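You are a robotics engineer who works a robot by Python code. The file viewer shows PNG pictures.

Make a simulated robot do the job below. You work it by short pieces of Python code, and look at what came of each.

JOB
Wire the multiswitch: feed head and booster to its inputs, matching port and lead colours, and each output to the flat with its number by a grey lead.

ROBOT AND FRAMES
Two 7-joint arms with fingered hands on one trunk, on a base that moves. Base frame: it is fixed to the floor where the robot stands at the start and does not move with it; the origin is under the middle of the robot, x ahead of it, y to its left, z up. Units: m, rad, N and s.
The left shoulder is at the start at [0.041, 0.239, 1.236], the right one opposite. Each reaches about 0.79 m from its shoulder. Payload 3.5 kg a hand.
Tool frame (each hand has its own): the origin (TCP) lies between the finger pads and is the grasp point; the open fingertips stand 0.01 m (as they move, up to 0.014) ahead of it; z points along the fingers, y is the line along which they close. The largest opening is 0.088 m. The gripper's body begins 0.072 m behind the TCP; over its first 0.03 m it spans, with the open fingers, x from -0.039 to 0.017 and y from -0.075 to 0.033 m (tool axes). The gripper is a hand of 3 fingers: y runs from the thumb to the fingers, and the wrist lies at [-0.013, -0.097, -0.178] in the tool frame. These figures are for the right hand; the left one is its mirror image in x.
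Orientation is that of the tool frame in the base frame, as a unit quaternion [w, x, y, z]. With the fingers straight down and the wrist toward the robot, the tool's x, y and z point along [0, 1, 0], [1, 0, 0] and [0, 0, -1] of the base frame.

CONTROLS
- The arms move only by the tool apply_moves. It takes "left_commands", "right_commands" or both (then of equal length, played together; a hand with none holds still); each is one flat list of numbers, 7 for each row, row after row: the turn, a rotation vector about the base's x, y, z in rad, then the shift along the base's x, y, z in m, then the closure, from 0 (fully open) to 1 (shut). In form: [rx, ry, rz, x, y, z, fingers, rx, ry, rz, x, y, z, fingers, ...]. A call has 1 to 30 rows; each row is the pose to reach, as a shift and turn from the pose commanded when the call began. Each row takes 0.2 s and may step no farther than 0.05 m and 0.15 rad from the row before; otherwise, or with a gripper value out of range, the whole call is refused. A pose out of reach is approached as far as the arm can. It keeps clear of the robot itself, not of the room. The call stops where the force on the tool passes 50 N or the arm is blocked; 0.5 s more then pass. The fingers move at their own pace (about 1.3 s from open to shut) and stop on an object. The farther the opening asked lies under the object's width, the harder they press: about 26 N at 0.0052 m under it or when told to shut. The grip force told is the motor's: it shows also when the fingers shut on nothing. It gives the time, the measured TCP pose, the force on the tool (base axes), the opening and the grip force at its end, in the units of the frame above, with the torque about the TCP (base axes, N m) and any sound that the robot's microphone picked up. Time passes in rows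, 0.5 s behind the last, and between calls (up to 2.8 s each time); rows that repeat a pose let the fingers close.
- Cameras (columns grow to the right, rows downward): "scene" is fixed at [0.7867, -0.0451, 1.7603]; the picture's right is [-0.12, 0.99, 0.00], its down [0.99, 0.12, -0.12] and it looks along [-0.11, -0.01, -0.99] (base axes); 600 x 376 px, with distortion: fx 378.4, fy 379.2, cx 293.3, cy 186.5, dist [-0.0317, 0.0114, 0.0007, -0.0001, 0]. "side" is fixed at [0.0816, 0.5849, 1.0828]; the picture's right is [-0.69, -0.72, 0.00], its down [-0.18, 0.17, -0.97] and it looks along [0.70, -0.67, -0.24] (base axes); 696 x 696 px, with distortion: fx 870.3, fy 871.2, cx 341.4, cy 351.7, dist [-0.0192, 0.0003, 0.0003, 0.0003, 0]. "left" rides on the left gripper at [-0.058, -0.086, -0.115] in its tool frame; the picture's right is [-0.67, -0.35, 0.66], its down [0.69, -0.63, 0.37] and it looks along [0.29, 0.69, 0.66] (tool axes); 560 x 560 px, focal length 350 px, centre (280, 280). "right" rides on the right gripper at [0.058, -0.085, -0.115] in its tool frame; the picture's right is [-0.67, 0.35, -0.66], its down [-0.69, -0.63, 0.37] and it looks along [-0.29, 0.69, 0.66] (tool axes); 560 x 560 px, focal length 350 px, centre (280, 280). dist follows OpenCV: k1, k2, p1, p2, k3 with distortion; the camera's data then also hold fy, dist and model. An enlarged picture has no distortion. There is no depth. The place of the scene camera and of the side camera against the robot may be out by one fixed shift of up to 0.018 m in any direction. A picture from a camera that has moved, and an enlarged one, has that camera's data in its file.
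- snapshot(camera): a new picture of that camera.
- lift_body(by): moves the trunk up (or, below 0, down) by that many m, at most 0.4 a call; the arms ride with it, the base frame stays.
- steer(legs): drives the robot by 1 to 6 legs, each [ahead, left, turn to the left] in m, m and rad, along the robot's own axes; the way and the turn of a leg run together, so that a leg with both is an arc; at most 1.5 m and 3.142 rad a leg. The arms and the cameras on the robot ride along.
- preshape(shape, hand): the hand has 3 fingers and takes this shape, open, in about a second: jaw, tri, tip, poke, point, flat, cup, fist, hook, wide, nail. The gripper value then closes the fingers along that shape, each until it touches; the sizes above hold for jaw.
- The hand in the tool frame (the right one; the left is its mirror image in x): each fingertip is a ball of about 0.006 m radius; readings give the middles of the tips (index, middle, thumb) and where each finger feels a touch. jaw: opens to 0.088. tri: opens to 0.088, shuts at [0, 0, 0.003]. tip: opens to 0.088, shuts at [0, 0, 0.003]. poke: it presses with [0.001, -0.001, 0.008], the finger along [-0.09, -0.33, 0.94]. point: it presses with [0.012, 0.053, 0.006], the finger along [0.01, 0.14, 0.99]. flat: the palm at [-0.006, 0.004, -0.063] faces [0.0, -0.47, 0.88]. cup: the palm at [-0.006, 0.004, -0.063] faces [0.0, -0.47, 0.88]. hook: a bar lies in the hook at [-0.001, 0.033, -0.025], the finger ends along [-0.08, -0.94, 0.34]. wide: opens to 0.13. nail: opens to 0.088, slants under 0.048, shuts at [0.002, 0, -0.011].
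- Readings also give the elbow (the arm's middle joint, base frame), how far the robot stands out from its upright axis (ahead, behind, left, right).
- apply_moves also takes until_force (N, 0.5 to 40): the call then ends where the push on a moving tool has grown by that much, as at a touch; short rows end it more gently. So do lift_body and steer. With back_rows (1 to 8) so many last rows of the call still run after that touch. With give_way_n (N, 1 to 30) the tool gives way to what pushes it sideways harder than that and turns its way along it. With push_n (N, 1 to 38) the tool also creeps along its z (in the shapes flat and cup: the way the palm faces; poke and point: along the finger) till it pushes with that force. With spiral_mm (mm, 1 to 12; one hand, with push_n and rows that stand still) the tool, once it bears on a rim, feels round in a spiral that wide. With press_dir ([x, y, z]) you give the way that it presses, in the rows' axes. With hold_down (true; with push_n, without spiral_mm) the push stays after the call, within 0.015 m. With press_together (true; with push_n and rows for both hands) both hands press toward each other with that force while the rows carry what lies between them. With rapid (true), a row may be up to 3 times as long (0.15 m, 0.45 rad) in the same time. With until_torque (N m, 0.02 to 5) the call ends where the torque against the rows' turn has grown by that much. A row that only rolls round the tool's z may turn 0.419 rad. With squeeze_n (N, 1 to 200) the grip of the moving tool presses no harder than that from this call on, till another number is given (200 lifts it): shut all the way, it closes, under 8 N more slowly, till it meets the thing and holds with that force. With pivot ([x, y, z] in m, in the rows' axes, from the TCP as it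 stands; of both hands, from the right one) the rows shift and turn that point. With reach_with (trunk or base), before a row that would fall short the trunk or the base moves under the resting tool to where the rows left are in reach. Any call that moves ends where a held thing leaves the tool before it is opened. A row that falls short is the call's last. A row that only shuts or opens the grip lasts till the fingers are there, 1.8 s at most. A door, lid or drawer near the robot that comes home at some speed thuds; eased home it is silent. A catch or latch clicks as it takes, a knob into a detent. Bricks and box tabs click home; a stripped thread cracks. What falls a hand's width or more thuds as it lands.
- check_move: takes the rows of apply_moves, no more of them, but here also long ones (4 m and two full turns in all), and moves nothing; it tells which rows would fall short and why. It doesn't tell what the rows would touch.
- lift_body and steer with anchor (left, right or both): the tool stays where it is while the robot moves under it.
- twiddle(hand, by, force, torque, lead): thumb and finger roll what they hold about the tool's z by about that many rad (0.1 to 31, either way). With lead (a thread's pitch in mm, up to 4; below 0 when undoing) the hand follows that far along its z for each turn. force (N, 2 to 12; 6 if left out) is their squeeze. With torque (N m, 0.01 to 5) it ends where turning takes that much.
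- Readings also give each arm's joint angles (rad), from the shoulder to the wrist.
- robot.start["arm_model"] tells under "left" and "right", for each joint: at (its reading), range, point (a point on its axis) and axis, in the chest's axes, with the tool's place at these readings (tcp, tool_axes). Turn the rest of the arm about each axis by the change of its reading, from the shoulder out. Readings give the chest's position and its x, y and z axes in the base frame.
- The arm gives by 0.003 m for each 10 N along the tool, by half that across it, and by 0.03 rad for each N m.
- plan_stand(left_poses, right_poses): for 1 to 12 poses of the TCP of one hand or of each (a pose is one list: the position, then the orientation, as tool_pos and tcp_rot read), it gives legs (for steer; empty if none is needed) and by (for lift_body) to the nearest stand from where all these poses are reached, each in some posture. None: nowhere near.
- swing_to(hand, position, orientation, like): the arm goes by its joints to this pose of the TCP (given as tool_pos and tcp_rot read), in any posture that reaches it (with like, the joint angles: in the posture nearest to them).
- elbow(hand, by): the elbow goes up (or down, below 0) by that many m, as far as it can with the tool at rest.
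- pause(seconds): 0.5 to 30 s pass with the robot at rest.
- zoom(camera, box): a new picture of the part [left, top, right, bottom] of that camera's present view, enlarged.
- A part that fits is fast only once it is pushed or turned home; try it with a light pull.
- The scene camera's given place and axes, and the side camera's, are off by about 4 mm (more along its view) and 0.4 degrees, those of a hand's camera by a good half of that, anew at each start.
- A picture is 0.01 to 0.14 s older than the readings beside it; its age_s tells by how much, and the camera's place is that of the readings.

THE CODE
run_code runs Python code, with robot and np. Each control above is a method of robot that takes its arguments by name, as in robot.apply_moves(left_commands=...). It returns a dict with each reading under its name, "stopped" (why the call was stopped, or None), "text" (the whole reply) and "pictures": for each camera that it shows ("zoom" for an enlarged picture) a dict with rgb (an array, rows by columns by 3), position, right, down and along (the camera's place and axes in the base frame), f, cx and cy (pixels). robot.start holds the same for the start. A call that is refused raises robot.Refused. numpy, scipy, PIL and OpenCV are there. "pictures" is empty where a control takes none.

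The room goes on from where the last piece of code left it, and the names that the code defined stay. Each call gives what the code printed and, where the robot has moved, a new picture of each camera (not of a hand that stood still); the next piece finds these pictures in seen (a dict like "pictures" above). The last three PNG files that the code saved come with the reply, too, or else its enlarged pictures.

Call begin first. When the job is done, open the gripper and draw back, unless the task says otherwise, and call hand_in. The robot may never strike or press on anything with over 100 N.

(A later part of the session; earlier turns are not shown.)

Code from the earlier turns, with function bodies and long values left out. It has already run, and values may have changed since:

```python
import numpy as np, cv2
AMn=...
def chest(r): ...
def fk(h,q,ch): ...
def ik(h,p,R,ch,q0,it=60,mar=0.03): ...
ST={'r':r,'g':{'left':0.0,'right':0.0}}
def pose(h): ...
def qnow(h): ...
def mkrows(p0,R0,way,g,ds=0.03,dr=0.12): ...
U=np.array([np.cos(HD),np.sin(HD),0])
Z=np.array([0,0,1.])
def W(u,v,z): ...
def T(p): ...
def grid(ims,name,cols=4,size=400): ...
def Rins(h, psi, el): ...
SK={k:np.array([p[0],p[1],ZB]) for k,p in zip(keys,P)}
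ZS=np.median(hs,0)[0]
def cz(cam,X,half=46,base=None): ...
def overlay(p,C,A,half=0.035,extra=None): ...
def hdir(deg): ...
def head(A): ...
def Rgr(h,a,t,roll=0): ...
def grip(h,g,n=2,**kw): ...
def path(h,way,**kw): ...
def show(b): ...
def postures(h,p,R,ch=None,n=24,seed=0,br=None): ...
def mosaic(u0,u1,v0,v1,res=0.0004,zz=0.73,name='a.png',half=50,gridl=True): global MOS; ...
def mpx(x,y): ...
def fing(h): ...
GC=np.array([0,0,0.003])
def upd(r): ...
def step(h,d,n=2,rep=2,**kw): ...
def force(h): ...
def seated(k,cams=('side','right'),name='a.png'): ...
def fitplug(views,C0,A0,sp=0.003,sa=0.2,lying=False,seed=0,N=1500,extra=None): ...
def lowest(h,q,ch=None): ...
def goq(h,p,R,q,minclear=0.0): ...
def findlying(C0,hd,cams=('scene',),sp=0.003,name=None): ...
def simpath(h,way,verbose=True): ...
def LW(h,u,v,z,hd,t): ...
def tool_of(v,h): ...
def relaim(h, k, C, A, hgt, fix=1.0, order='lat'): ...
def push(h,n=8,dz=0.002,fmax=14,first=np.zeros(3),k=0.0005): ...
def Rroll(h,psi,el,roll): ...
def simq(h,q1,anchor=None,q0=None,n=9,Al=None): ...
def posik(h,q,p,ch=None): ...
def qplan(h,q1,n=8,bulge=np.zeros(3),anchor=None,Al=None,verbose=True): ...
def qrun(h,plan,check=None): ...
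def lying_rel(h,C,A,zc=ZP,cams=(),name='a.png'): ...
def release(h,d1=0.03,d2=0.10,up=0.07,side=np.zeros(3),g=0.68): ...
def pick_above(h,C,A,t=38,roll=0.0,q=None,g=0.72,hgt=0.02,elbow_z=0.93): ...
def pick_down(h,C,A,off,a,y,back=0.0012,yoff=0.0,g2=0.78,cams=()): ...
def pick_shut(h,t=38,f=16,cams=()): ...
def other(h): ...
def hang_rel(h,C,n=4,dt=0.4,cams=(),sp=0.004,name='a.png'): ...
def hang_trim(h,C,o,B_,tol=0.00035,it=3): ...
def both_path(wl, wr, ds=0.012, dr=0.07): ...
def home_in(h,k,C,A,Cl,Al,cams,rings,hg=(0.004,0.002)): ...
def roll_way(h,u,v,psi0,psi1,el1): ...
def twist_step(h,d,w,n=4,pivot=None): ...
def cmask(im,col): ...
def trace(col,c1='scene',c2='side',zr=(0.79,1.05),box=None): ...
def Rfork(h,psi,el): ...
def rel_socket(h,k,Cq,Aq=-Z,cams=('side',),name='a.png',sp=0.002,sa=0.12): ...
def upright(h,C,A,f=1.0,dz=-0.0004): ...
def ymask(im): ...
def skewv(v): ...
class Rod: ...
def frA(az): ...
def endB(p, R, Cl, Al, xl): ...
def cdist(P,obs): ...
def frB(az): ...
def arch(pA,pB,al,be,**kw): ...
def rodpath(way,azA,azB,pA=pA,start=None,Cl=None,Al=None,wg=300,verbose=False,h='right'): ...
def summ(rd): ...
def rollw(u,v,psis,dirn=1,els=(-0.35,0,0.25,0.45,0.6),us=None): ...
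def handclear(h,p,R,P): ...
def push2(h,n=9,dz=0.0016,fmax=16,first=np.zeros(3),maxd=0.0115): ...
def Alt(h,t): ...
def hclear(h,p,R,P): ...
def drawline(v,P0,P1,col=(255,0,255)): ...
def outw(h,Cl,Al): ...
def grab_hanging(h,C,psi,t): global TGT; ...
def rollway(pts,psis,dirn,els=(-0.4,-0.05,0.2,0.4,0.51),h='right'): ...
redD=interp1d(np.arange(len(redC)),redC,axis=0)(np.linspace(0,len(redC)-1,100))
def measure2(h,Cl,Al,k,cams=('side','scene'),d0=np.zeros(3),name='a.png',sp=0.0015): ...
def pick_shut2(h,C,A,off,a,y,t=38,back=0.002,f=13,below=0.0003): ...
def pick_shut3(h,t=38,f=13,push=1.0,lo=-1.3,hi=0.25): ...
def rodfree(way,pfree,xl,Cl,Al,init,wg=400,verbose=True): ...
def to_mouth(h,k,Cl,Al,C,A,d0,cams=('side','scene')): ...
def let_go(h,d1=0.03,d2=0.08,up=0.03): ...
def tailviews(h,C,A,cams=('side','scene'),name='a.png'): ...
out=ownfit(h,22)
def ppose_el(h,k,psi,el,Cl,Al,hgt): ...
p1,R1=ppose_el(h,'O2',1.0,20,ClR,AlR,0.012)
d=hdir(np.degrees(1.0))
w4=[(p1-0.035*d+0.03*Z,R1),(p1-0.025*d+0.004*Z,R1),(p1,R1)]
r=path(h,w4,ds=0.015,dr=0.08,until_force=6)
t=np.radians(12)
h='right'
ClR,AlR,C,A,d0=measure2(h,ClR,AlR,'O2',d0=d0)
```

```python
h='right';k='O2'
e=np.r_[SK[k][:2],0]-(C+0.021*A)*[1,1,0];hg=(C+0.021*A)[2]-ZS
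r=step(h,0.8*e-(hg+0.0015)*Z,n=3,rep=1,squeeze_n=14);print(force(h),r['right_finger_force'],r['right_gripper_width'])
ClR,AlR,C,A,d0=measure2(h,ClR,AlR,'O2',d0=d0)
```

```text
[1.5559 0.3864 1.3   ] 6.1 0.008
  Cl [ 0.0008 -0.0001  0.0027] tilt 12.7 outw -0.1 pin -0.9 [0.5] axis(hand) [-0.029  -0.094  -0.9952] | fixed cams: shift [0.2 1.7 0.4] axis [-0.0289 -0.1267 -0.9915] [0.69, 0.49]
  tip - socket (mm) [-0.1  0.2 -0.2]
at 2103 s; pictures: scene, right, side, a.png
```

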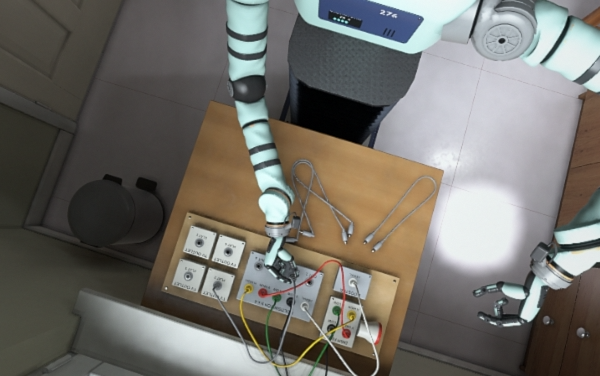

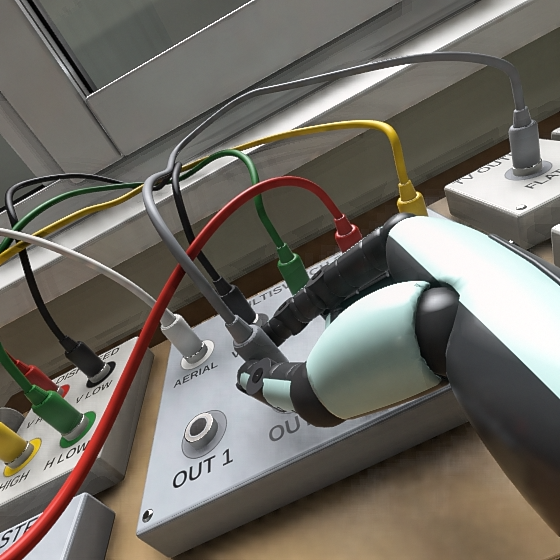

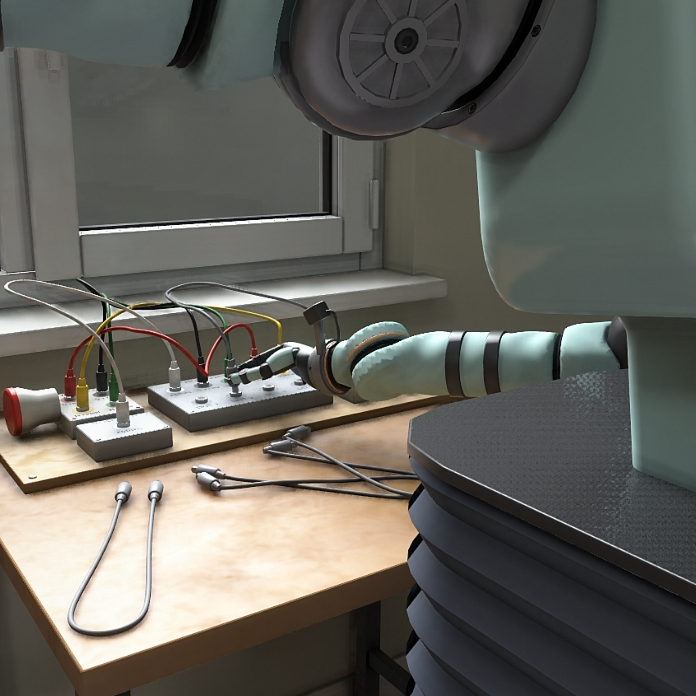

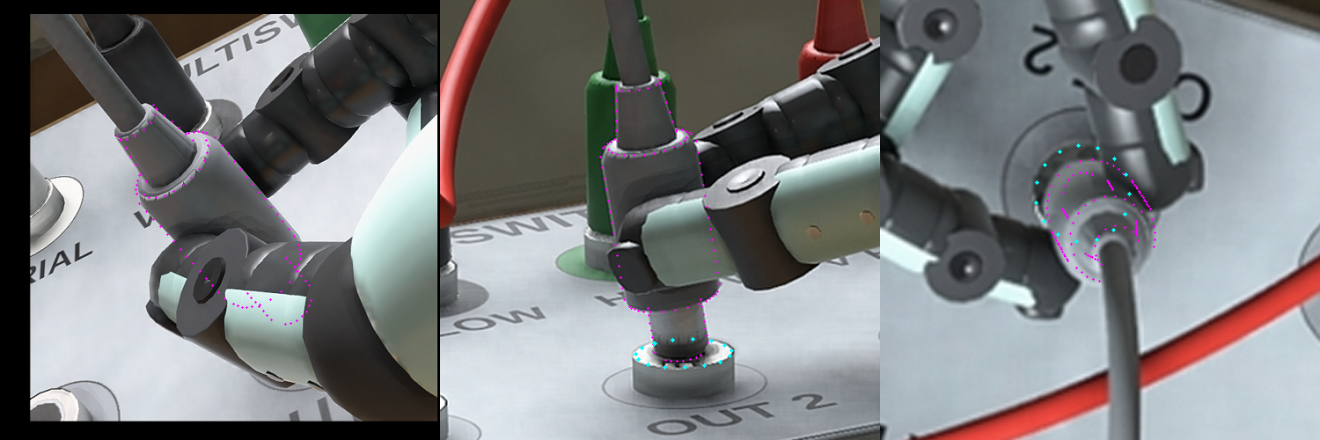

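```python
h='right';k='O2'
r=step(h,W(-0.0008,-0.0018,-0.0008),n=2,rep=2);print(force(h),r['right_finger_force'],r['right_gripper_width'])
ClR,AlR,C,A,d0=measure2(h,ClR,AlR,'O2',d0=d0)
```

```text
[0.8554 0.492  0.38  ] 6.5 0.0079
  Cl [ 0.0006 -0.0005  0.002 ] tilt 16.6 outw -0.8 pin -0.8 [0.53] axis(hand) [-0.03   -0.0092 -0.9995] | fixed cams: shift [1.7 1.8 0.5] axis [-0.0284 -0.0077 -0.9996] [0.7, 0.42]
  tip - socket (mm) [-0.5  0.2 -0.2]
at 2104 s; pictures: scene, side, a.png
```

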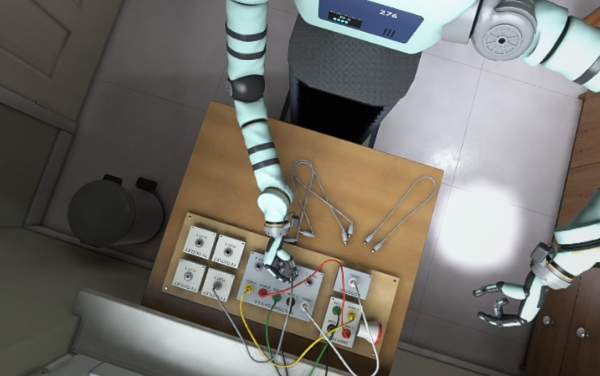

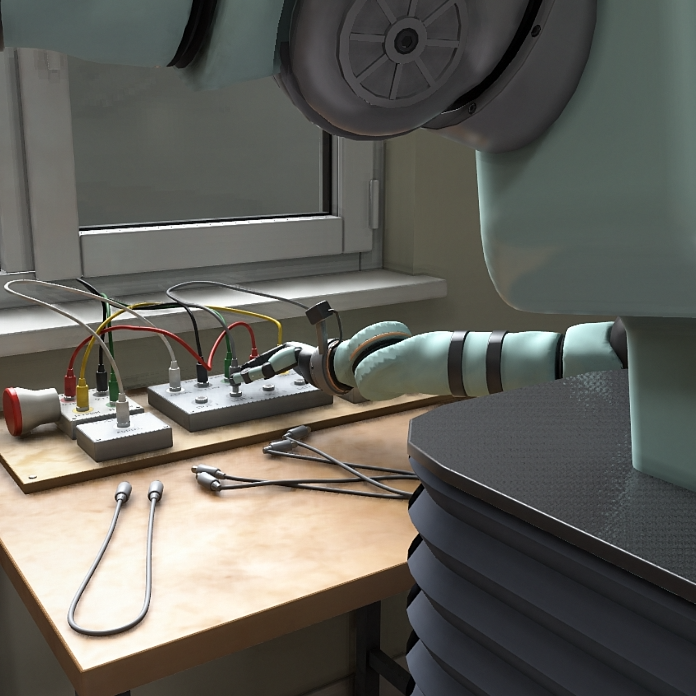

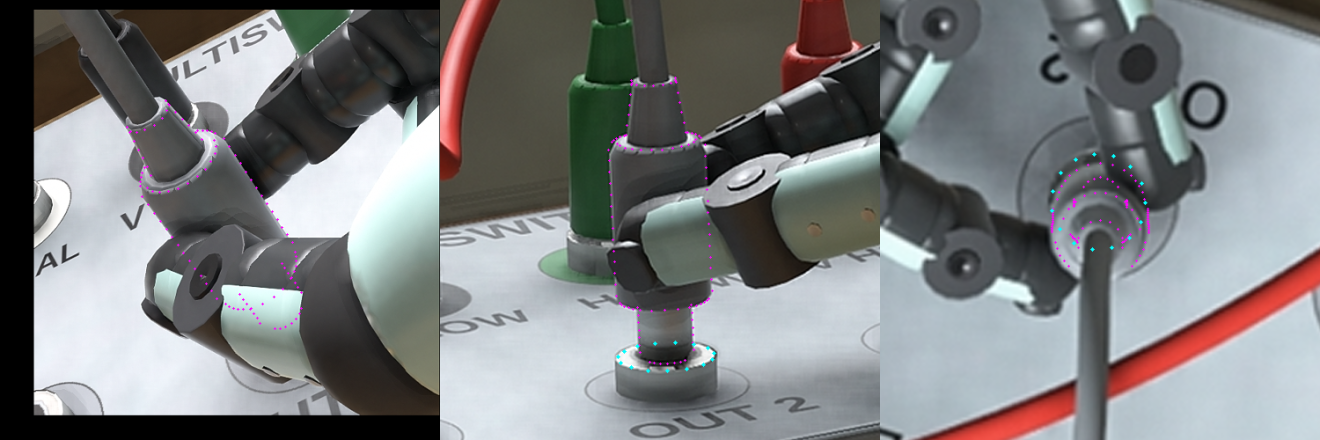

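```python
h='right';k='O2'
ok=push2(h,10,first=W(0.0003,0,0));print(ok)
ClR,AlR,C,A,d0=measure2(h,ClR,AlR,'O2',d0=d0)
```

```text
0 dz -0.8 F [-0.4  1.   2.2] w 0.0081 f 14.0 [] 
  1 dz -1.9 F [-0.9  1.1  4.6] w 0.0072 f 14.0 [] 
  2 dz -2.8 F [1.6 1.2 5.2] w 0.0075 f 14.2 [] 
  3 dz -4.4 F [1.5 0.1 7.9] w 0.0075 f 14.0 [] 
  4 dz -5.1 F [ 1.2 -1.   9. ] w 0.0079 f 14.5 [] 
  5 dz -5.6 F [ 1.5 -1.1 11.8] w 0.0078 f 14.5 [] 
  6 dz -7.6 F [ 0.7 -0.7 13.5] w 0.0077 f 14.2 [] 
  7 dz -9.1 F [-0.1 -0.4 14.8] w 0.0080 f 13.9 [] 
  8 dz -11.9 F [-1.1  1.4 11.3] w 0.0079 f 15.0 ['heard: snap'] 
True
  Cl [0.0019 0.0003 0.0019] tilt 11.8 outw -0.7 pin -2.1 [0.44] axis(hand) [-0.1456 -0.0294 -0.9889] | fixed cams: shift [-1.3  2.   0.9] axis [-0.175  -0.009  -0.9845] [0.34, 0.29]
  tip - socket (mm) [-5.8 -0.3 -9.9]
at 2113 s; pictures: scene, right, side, a.png
```

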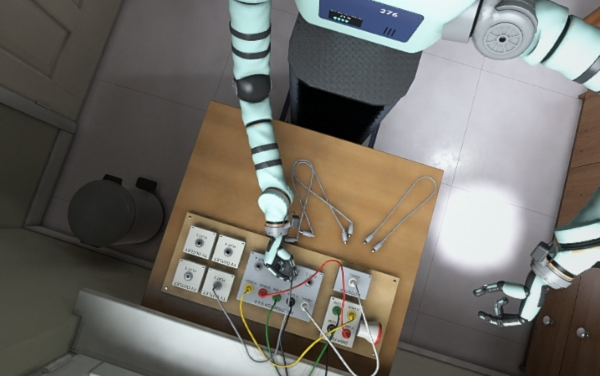

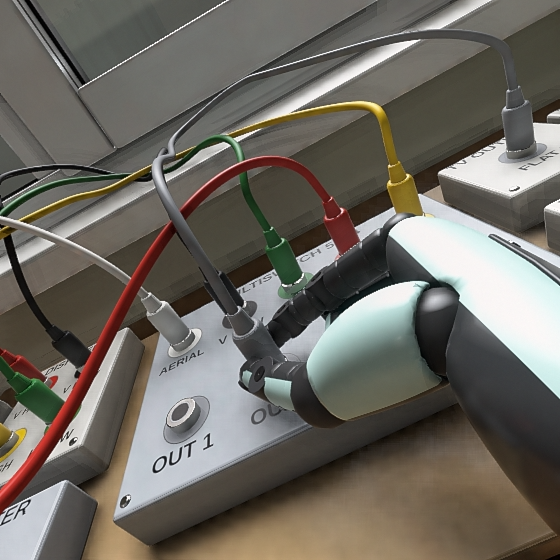

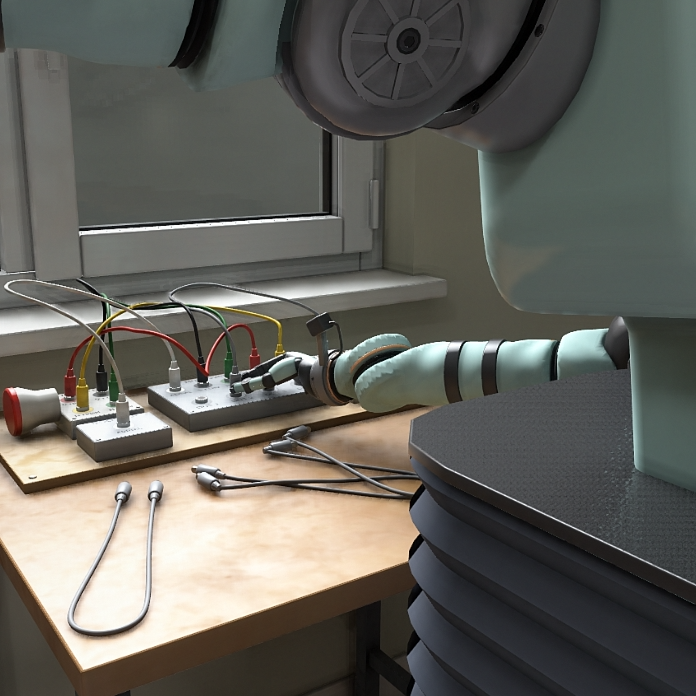

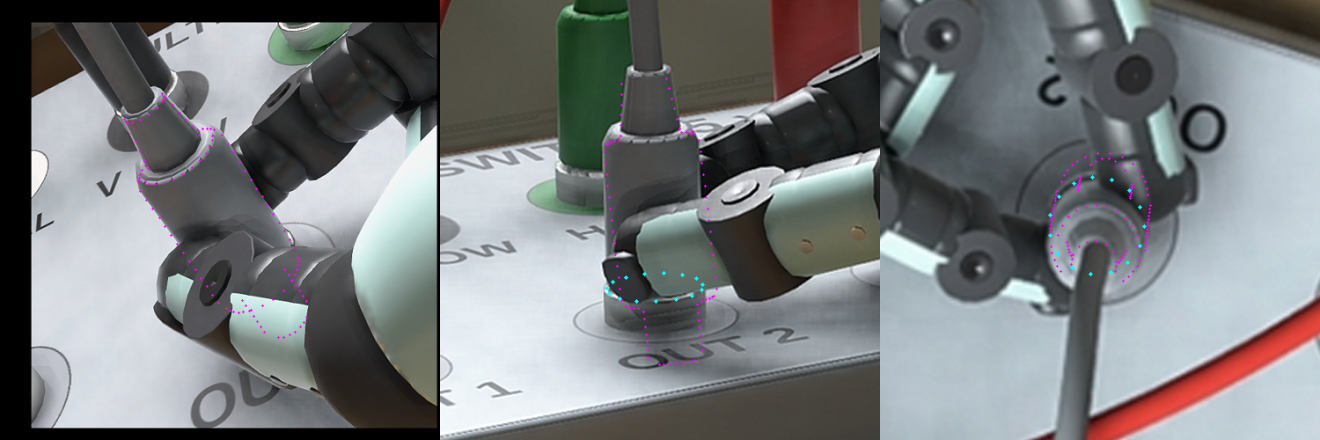

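```python
h='right'
let_go(h,0.03,0.07,0.05)
seated('O2',('side','scene','right'))
```

```text
  t 2116.3 w 0.0255 f 0.0 tips [[0.0004, 0.0184, 0.0034], [0.0006, -0.0185, 0.002]] touch None F [-0.5, 0.51, 0.04]
  back [0.7 0.2 0.2] None
O2 offset from seated (mm) [ 0.5 -0.2 -0. ] [ 0.051  -0.0368 -0.998 ] [0.61, 0.34, 0.39]
at 2121 s; pictures: scene, right, side, a.png
```

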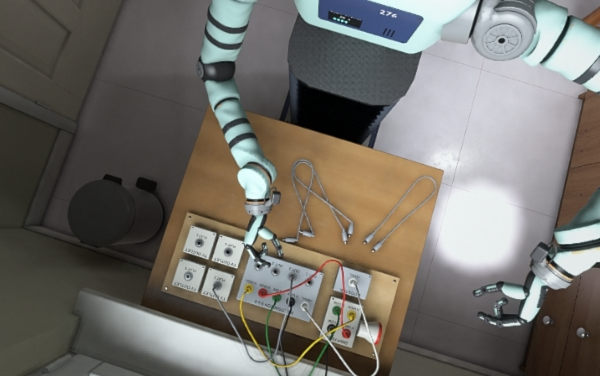

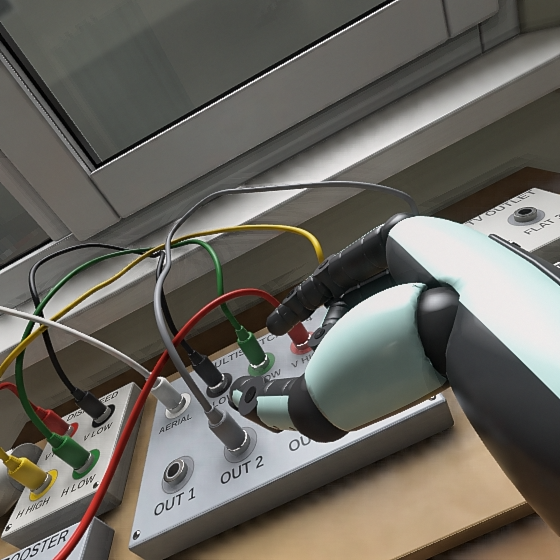

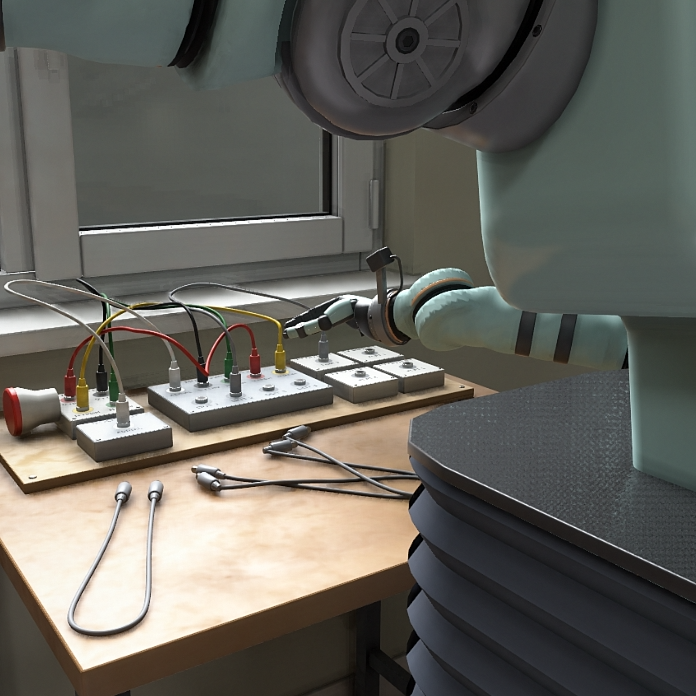

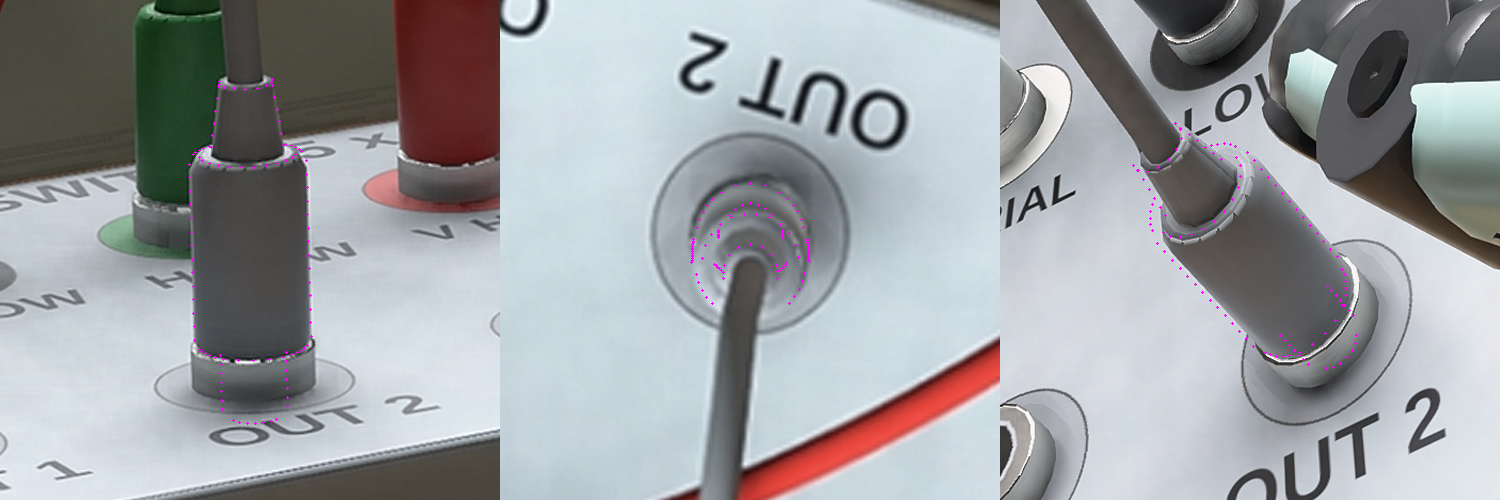

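```python
h='right'
w=[LW(h,0.78,0.0,0.90,-123,-45),LW(h,0.74,-0.10,0.92,-135,-15)]
simpath(h,w);r=path(h,w,until_force=6);print(r['stopped'])
mosaic(0.52,0.86,-0.05,0.42)
```

```text
[ 0.78 -0.    0.9 ] [ 0.61  0.64 -0.58  2.1   0.62 -1.53  2.28] err 0.0 clear 0.116 elbow [ 0.47 -0.28  0.92]
   [ 0.74 -0.1   0.92] [ 0.69  0.62 -0.4   2.17  1.36 -2.68  2.65] err 0.0 clear 0.129 elbow [ 0.49 -0.27  0.93]
None
at 2130 s; pictures: scene, right, side, a.png
```

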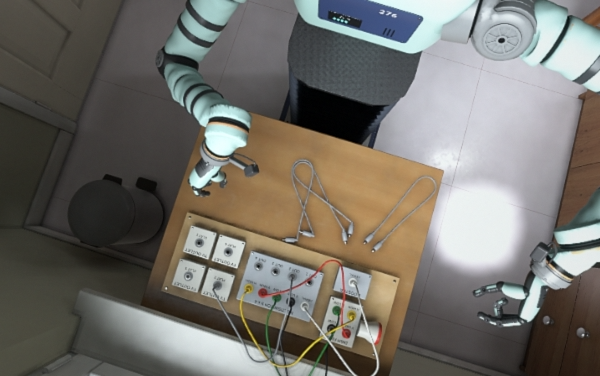

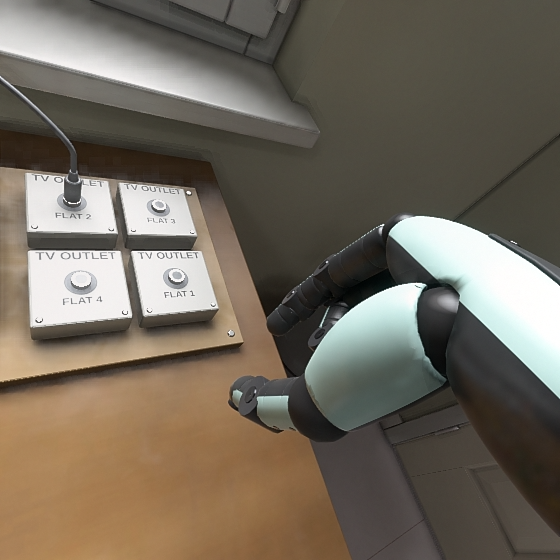

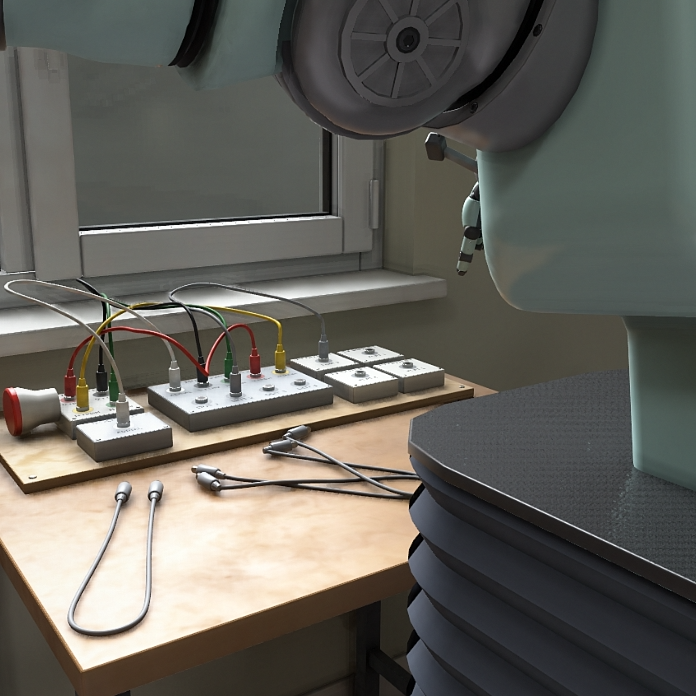

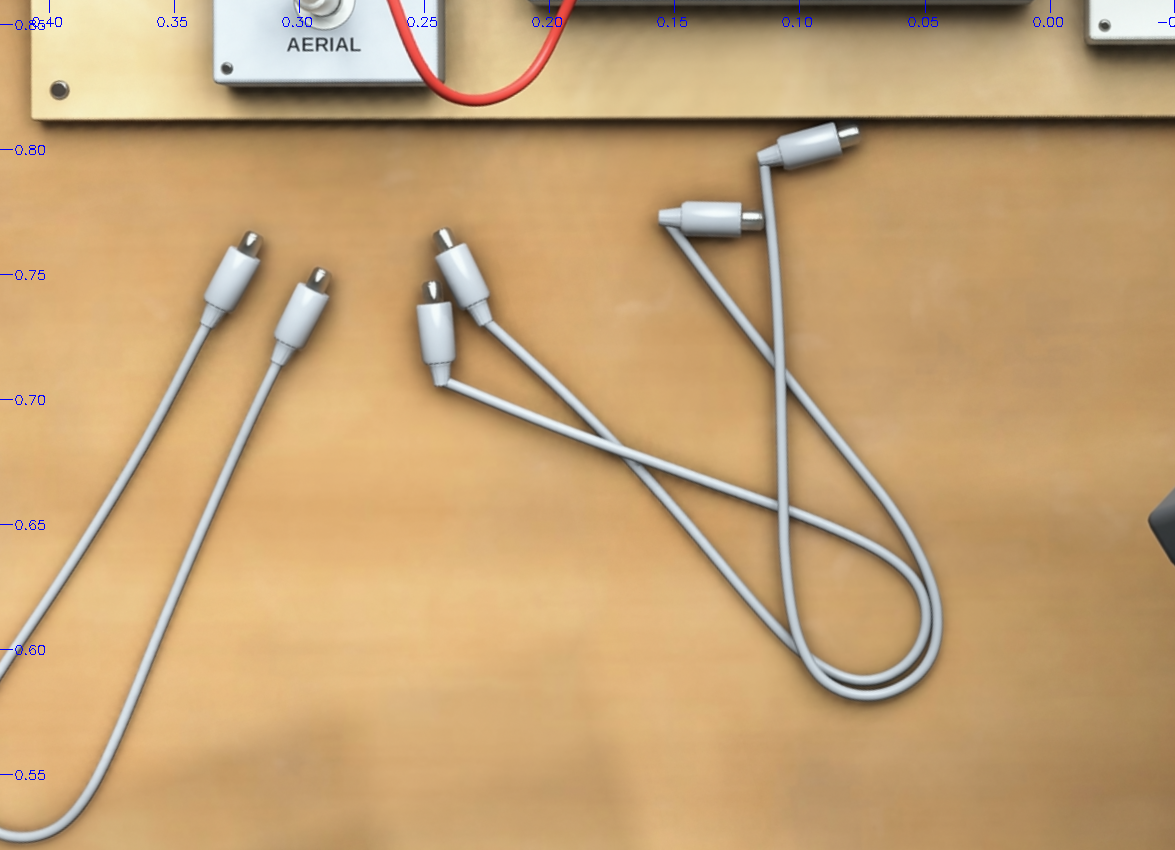

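```python
h='right'
C,A,vw=findlying(mpx(711,218),-92)
Rg=Rgr(h,A,np.radians(38));pg=C-Rg@GC
ps=postures(h,pg+0.04*Z,Rg,br=-1)
for b_ in ps[:6]: print(show(b_))
print(qnow(h), AMn[h].keys() if hasattr(AMn[h],'keys') else type(AMn[h]))
print([j['range'] for j in robot.start['arm_model']['right']['joints']] if 'joints' in robot.start['arm_model']['right'] else robot.start['arm_model']['right'])
```

```text
lying [0.7723 0.135  0.7276] -91.8 [0.68]
0.46 q=[ 1.37 -0.09 -1.46  0.84  1.14 -2.03  1.83] elbow=[ 0.57 -0.01  1.02]
0.46 q=[ 1.42 -0.09 -1.56  0.84  1.23 -1.99  1.85] elbow=[ 0.57 -0.    1.03]
0.48 q=[ 1.49 -0.09 -1.69  0.84  1.35 -1.93  1.88] elbow=[0.57 0.   1.04]
0.54 q=[ 1.21 -0.13 -1.16  0.83  0.8  -2.1   1.71] elbow=[ 0.55 -0.01  0.98]
0.67 q=[ 1.13 -0.18 -0.99  0.83  0.58 -2.09  1.6 ] elbow=[ 0.53 -0.    0.97]
0.71 q=[ 1.11 -0.19 -0.95  0.83  0.53 -2.09  1.58] elbow=[ 0.53 -0.    0.97]
[ 0.689  0.62  -0.403  2.183  1.365 -2.69   2.663] dict_keys(['at', 'rng', 'pt', 'ax', 'tcp', 'R'])
{'at': [0.29287, -0.12933, 0.03159, 2.28062, 0.7093, -2.33717, 0.8135], 'range': [[-1.15192, 2.96706], [-0.40143, 2.56563], [-2.56563, 2.56563], [0.03491, 2.51327], [-2.86234, 2.86234], [-2.86234, 2.86234], [-3.00197, 3.00197]], 'point': [[0.0373, -0.1731, 0.0011], [0.043, -0.2402, 0.0019], [0.0669, -0.2275, -0.0843], [0.1504, -0.1963, -0.2775], [0.2251, -0.1969, -0.2173], [0.3332, -0.2067, -0.056], [0.3689, -0.2067, -0.0979]], 'axis': [[-0.0006, -0.9554, 0.2955], [-0.9568, -0.0853, -0.2779], [0.2646, 0.1405, -0.9541], [0.0901, -0.9886, -0.1206], [0.5559, -0.0505, 0.8297], [0.8033, -0.5949, 0.0284], [0.6495, 0.0, -0.7604]], 'slides': [False, False, False, False, False, False, False], 'tcp': [0.4408, -0.194, -0.2276], 'tool_axes': [[0.0, 1.0, 0.0], [0.9981, -0.0001, 0.0611], [0.0611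, 0.0, -0.9981]]}
at 2130 s; pictures: 3348_zoom.png
```

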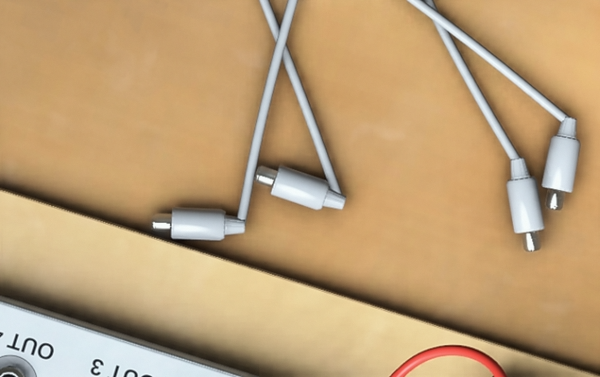

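```python
h='right'
def simway(h,q,start,way,verbose=True):
    p0,R0=start;ch=chest(ST['r'])
    for p,R in way:
        for pp,RR in mkrows(p0,R0,[(p,R)],0,0.03,0.12): q,e=ik(h,pp,RR,ch,q,it=20)
        p0,R0=p,R
        if verbose: print('  ',np.round(T(p),2),np.round(q,2),'err',round(e,4),'clear',round(lowest(h,q,ch),3),'elbow',np.round(T(fk(h,q,ch)[2][3]),2),'red',hclear(h,p,R,redD))
    return q
for t in (30,35,38,45):
    Rg=Rgr(h,A,np.radians(t));pg=C-Rg@GC;print(t,hclear(h,pg,Rg,redD),hclear(h,pg+0.02*Z,Rg,redD),hclear(h,pg+0.06*Z,Rg,redD),hclear(h,pg+0.1*Z,Rg,redD))
Rg=Rgr(h,A,np.radians(38));pg=C-Rg@GC
way=[LW(h,0.768,0.138,0.745,-60,40),LW(h,0.772,0.15,0.745,-20,42),LW(h,0.778,0.16,0.745,15,42),LW(h,0.78,0.165,0.745,38,42),
 LW(h,0.76,0.12,0.78,0,38),LW(h,0.75,0.05,0.79,-50,35),LW(h,0.74,-0.03,0.80,-95,25),LW(h,0.75,-0.05,0.84,-120,0),LW(h,0.78,0.0,0.88,-123,-45)]
simway(h,ps[0][1],(pg+0.04*Z,Rg),way)
```

```text
30 [0.003 0.109 0.052] [-0.007  0.103  0.051] [0.004 0.099 0.06 ] [0.03  0.107 0.083]
35 [0.003 0.115 0.051] [-0.007  0.107  0.048] [-0.002  0.1    0.056] [0.025 0.105 0.078]
38 [0.002 0.118 0.051] [-0.007  0.11   0.047] [-0.005  0.101  0.054] [0.021 0.105 0.075]
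45 [0.008 0.128 0.052] [-0.006  0.118  0.047] [-0.014  0.105  0.05 ] [0.014 0.104 0.068]
   [0.77 0.14 0.74] [ 1.37  0.14 -1.69  1.27  0.86 -1.67  1.57] err 0.0 clear -0.012 elbow [ 0.59 -0.07  1.02] red [0.022 0.158 0.084]
   [0.77 0.15 0.74] [ 1.5   0.35 -1.93  1.52  0.36 -1.    1.25] err 0.0 clear -0.012 elbow [ 0.61 -0.12  1.07] red [0.059 0.183 0.101]
   [0.78 0.16 0.74] [ 1.46  0.48 -1.9   1.4  -0.37 -0.19  1.06] err 0.0001 clear -0.012 elbow [ 0.61 -0.16  1.07] red [0.079 0.179 0.094]
   [0.78 0.16 0.74] [ 1.3   0.47 -1.59  1.14 -0.73  0.51  0.6 ] err 0.0 clear -0.012 elbow [ 0.6  -0.17  1.03] red [0.08  0.165 0.085]
   [0.76 0.12 0.78] [ 1.71  0.53 -2.14  1.7  -0.06 -0.56  1.38] err 0.0 clear 0.023 elbow [ 0.62 -0.16  1.15] red [0.087 0.21  0.134]
   [0.75 0.05 0.79] [ 1.7   0.5  -2.03  1.83  0.82 -1.4   1.77] err 0.0 clear 0.033 elbow [ 0.62 -0.15  1.14] red [0.09  0.207 0.161]
   [ 0.74 -0.03  0.8 ] [ 1.66  0.61 -1.93  1.8   1.35 -1.73  2.28] err 0.0 clear 0.043 elbow [ 0.62 -0.18  1.14] red [0.152 0.171 0.196]
   [ 0.75 -0.05  0.84] [ 1.66  0.86 -1.82  1.94  1.34 -1.62  2.67] err 0.0 clear 0.083 elbow [ 0.6  -0.25  1.17] red [0.215 0.197 0.247]
   [ 0.78 -0.    0.88] [ 1.19  1.02 -1.4   2.09  0.55 -1.31  2.97] err 0.0 clear 0.123 elbow [ 0.54 -0.32  1.08] red [0.168 0.251 0.258]
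at 2130 s; pictures: none, as the robot has not moved
```

```python
h='right'
q=ps[0][1];Rg=Rgr(h,A,np.radians(38));pg=C-Rg@GC
pp=pg+0.09*Z-0.035*U
q1,e=ik(h,pp,Rg,chest(ST['r']),q);print(q1,e);simq(h,q1)
grip(h,0.72,2)
goq(h,pp,Rg,q1)
r=path(h,[(pg+0.025*Z-0.02*U,Rg),(pg+0.02*Z,Rg)],ds=0.015);upd(robot.pause(seconds=0.5));print('  q',np.round(qnow(h),2),'F',np.round(force(h),1))
C2,A2,off,a,y=lying_rel(h,C,A,C[2])
```

```text
[ 1.3477  0.0144 -1.3406  1.1852  1.3544 -2.4744  2.1181] 3.6450015352958296e-06
  0.00 [ 0.74 -0.1   0.92] fingers [ 0.19  0.18 -0.97] tail [0.39 0.39 0.83] dist 0.000 clear 0.13
  0.12 [ 0.74 -0.06  0.9 ] fingers [ 0.07  0.16 -0.99] tail [0.42 0.47 0.78] dist 0.000 clear 0.13
  0.25 [ 0.74 -0.01  0.88] fingers [-0.03  0.1  -1.  ] tail [0.42 0.57 0.71] dist 0.000 clear 0.12
  0.38 [0.74 0.03 0.86] fingers [-0.1   0.01 -1.  ] tail [0.39 0.67 0.63] dist 0.000 clear 0.10
  0.50 [0.74 0.06 0.84] fingers [-0.14 -0.1  -0.98] tail [0.34 0.77 0.54] dist 0.000 clear 0.09
  0.62 [0.73 0.09 0.83] fingers [-0.15 -0.23 -0.96] tail [0.27 0.86 0.44] dist 0.000 clear 0.07
  0.75 [0.73 0.11 0.82] fingers [-0.14 -0.37 -0.92] tail [0.19 0.93 0.32] dist 0.000 clear 0.06
  0.88 [0.73 0.13 0.82] fingers [-0.09 -0.5  -0.86] tail [0.11 0.97 0.19] dist 0.000 clear 0.06
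  1.00 [0.74 0.14 0.82] fingers [-0.02 -0.62 -0.79] tail [0.03 1.   0.06] dist 0.000 clear 0.06
  q [ 1.36 -0.12 -1.5   0.79  1.12 -1.97  1.83] F [-0.2 -0.3 -0.1]
  plug [0.7714 0.1358 0.7269] head -91.4 [0.56] | along 0.5, toward index 0.2, below 19.2 yaw err 0.7
at 2135 s; pictures: scene, right, side, a.png
```

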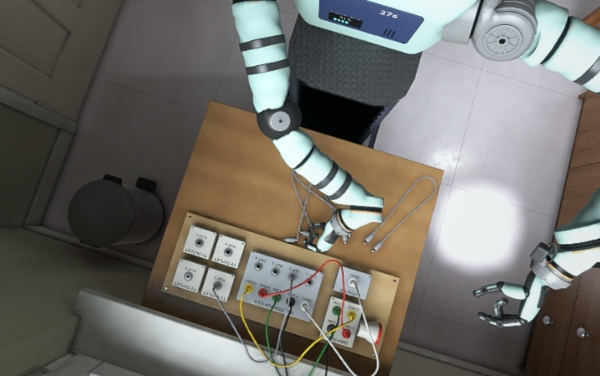

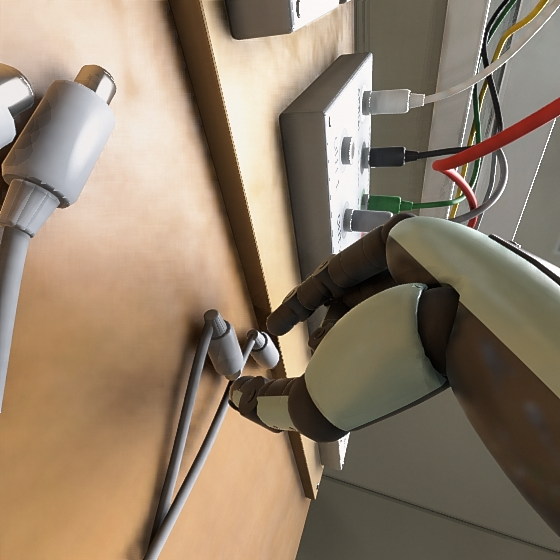

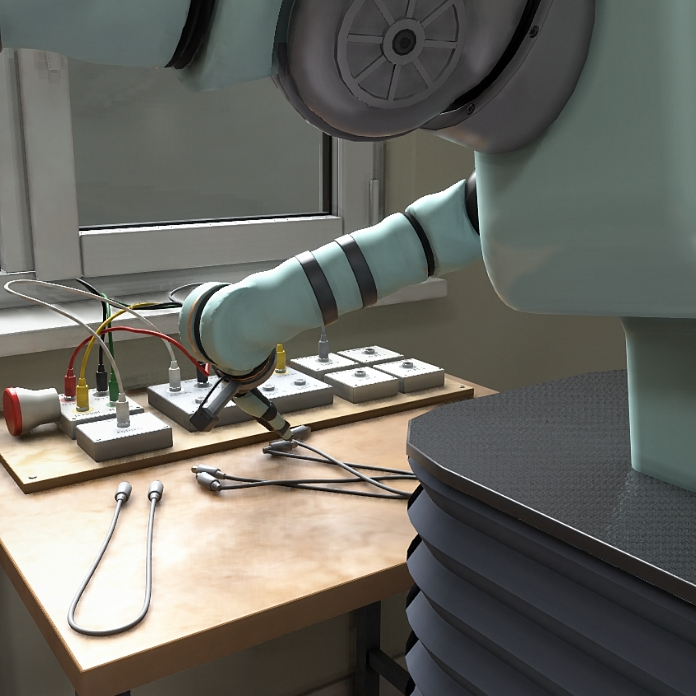

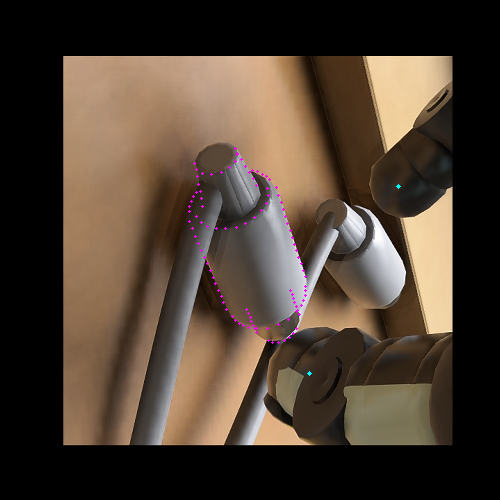

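```python
h='right'
grip(h,0.77,3);fing(h)
C2,A2,off,a,y=pick_down(h,C2,A2,off,a,y,back=-0.0015)
fing(h)
```

```text
t 2136.4 w 0.0202 f 0.1 tips [[-0.0005, 0.0161, 0.0033], [-0.0002, -0.0168, 0.001]] touch None F [-0.1, 0.04, 0.02]
  down: stopped in row 10 (right hand) None [ 0.9 -1.1  2.2]
  plug [0.7726 0.1377 0.7268] head -81.8 [0.41] | along -3.5, toward index 2.5, below -0.9 yaw err 10.2
  t 2140.6 w 0.0184 f 0.0 tips [[0.0004, 0.0158, 0.0036], [0.0001, -0.0171, 0.0027]] touch None F [0.04, 0.26, 1.01]
at 2141 s; pictures: scene, right, side, b.png
```

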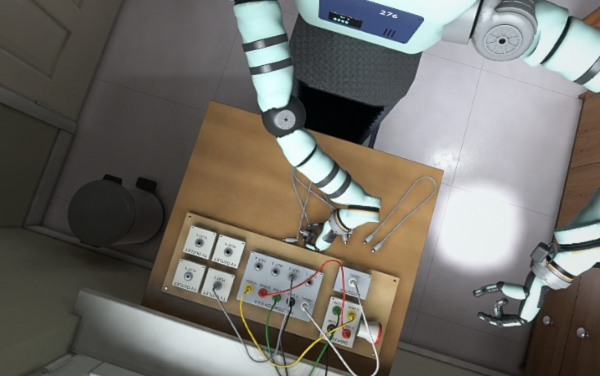

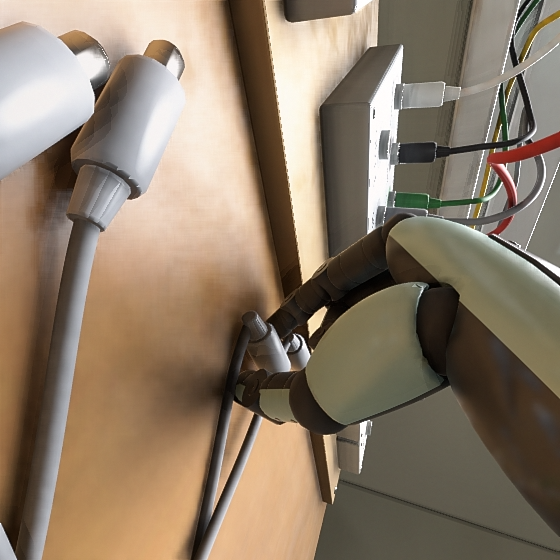

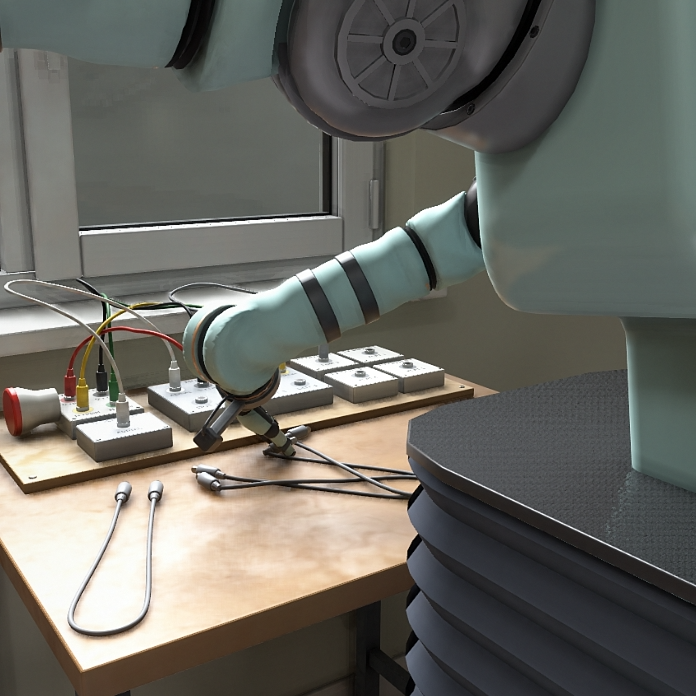

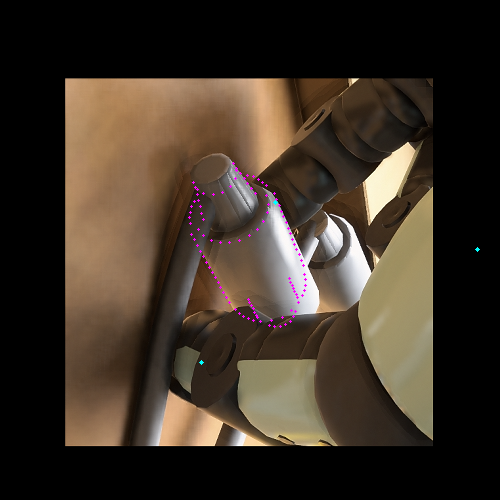

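```python
h='right'
vw=[cz(h,C2,70),cz('side',C2,58),cz('scene',C2,50)]
C3,A3,s=fitplug(vw,C2,A2,lying=False,sp=0.002,sa=0.15,N=2000);print(T(C3),T(A3),head(A3),s)
p,R=pose(h);g=p+R@GC;print(T(g),T(C3-g)*1000)
grid([overlay(v,C3,A3,0.04,p+np.array(ST['r'][h+'_fingertips'])@R.T) for v in vw],'a.png',3,520)
```

```text
[0.7721 0.136  0.7281] [-0.0075 -0.9771  0.2126] -90.43992377986967 [0.41, 0.31, 0.52]
[0.7727 0.1338 0.727 ] [-0.5787  2.2489  1.0895]
at 2141 s; pictures: a.png
```

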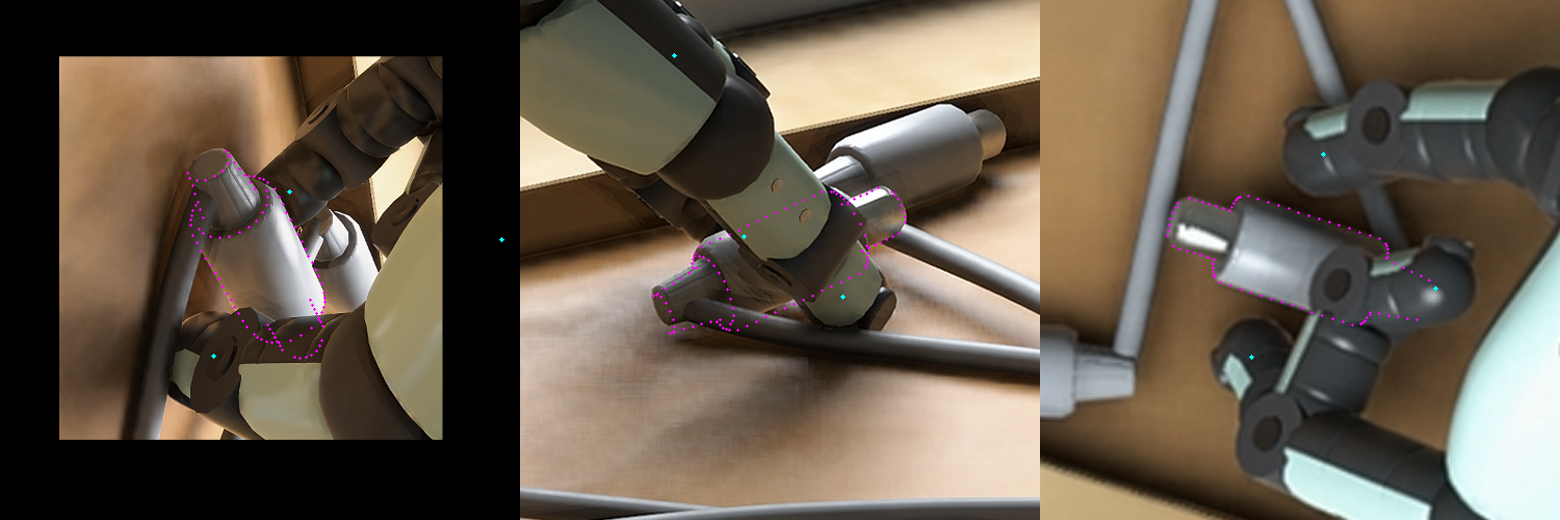

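```python
h='right'
ClR,AlR,C,A,ok=pick_shut3(h,t=33,f=14,lo=-1.6,push=1.0);print(ok)
```

```text
t 2142.2 w 0.0065 f 3.2 tips [[-0.0001, 0.0103, 0.0037], [-0.0013, -0.0122, 0.0027]] touch [[0.0011, 0.0065, 0.005], None, [-0.0002, -0.0071, 0.0022]] F [0.19, -0.06, 0.94]
  Cl [0.0004 0.0004 0.0009] Al [-0.8702 -0.0254  0.492 ] tilt 29.5 axis [-0.0599 -0.9881  0.1416] [0.63]
  rel. to GC: outward -1.6 mm, toward pin -1.4 mm
off-centre, squeeze not raised
False
at 2143 s; pictures: scene, right, side, a.png
```

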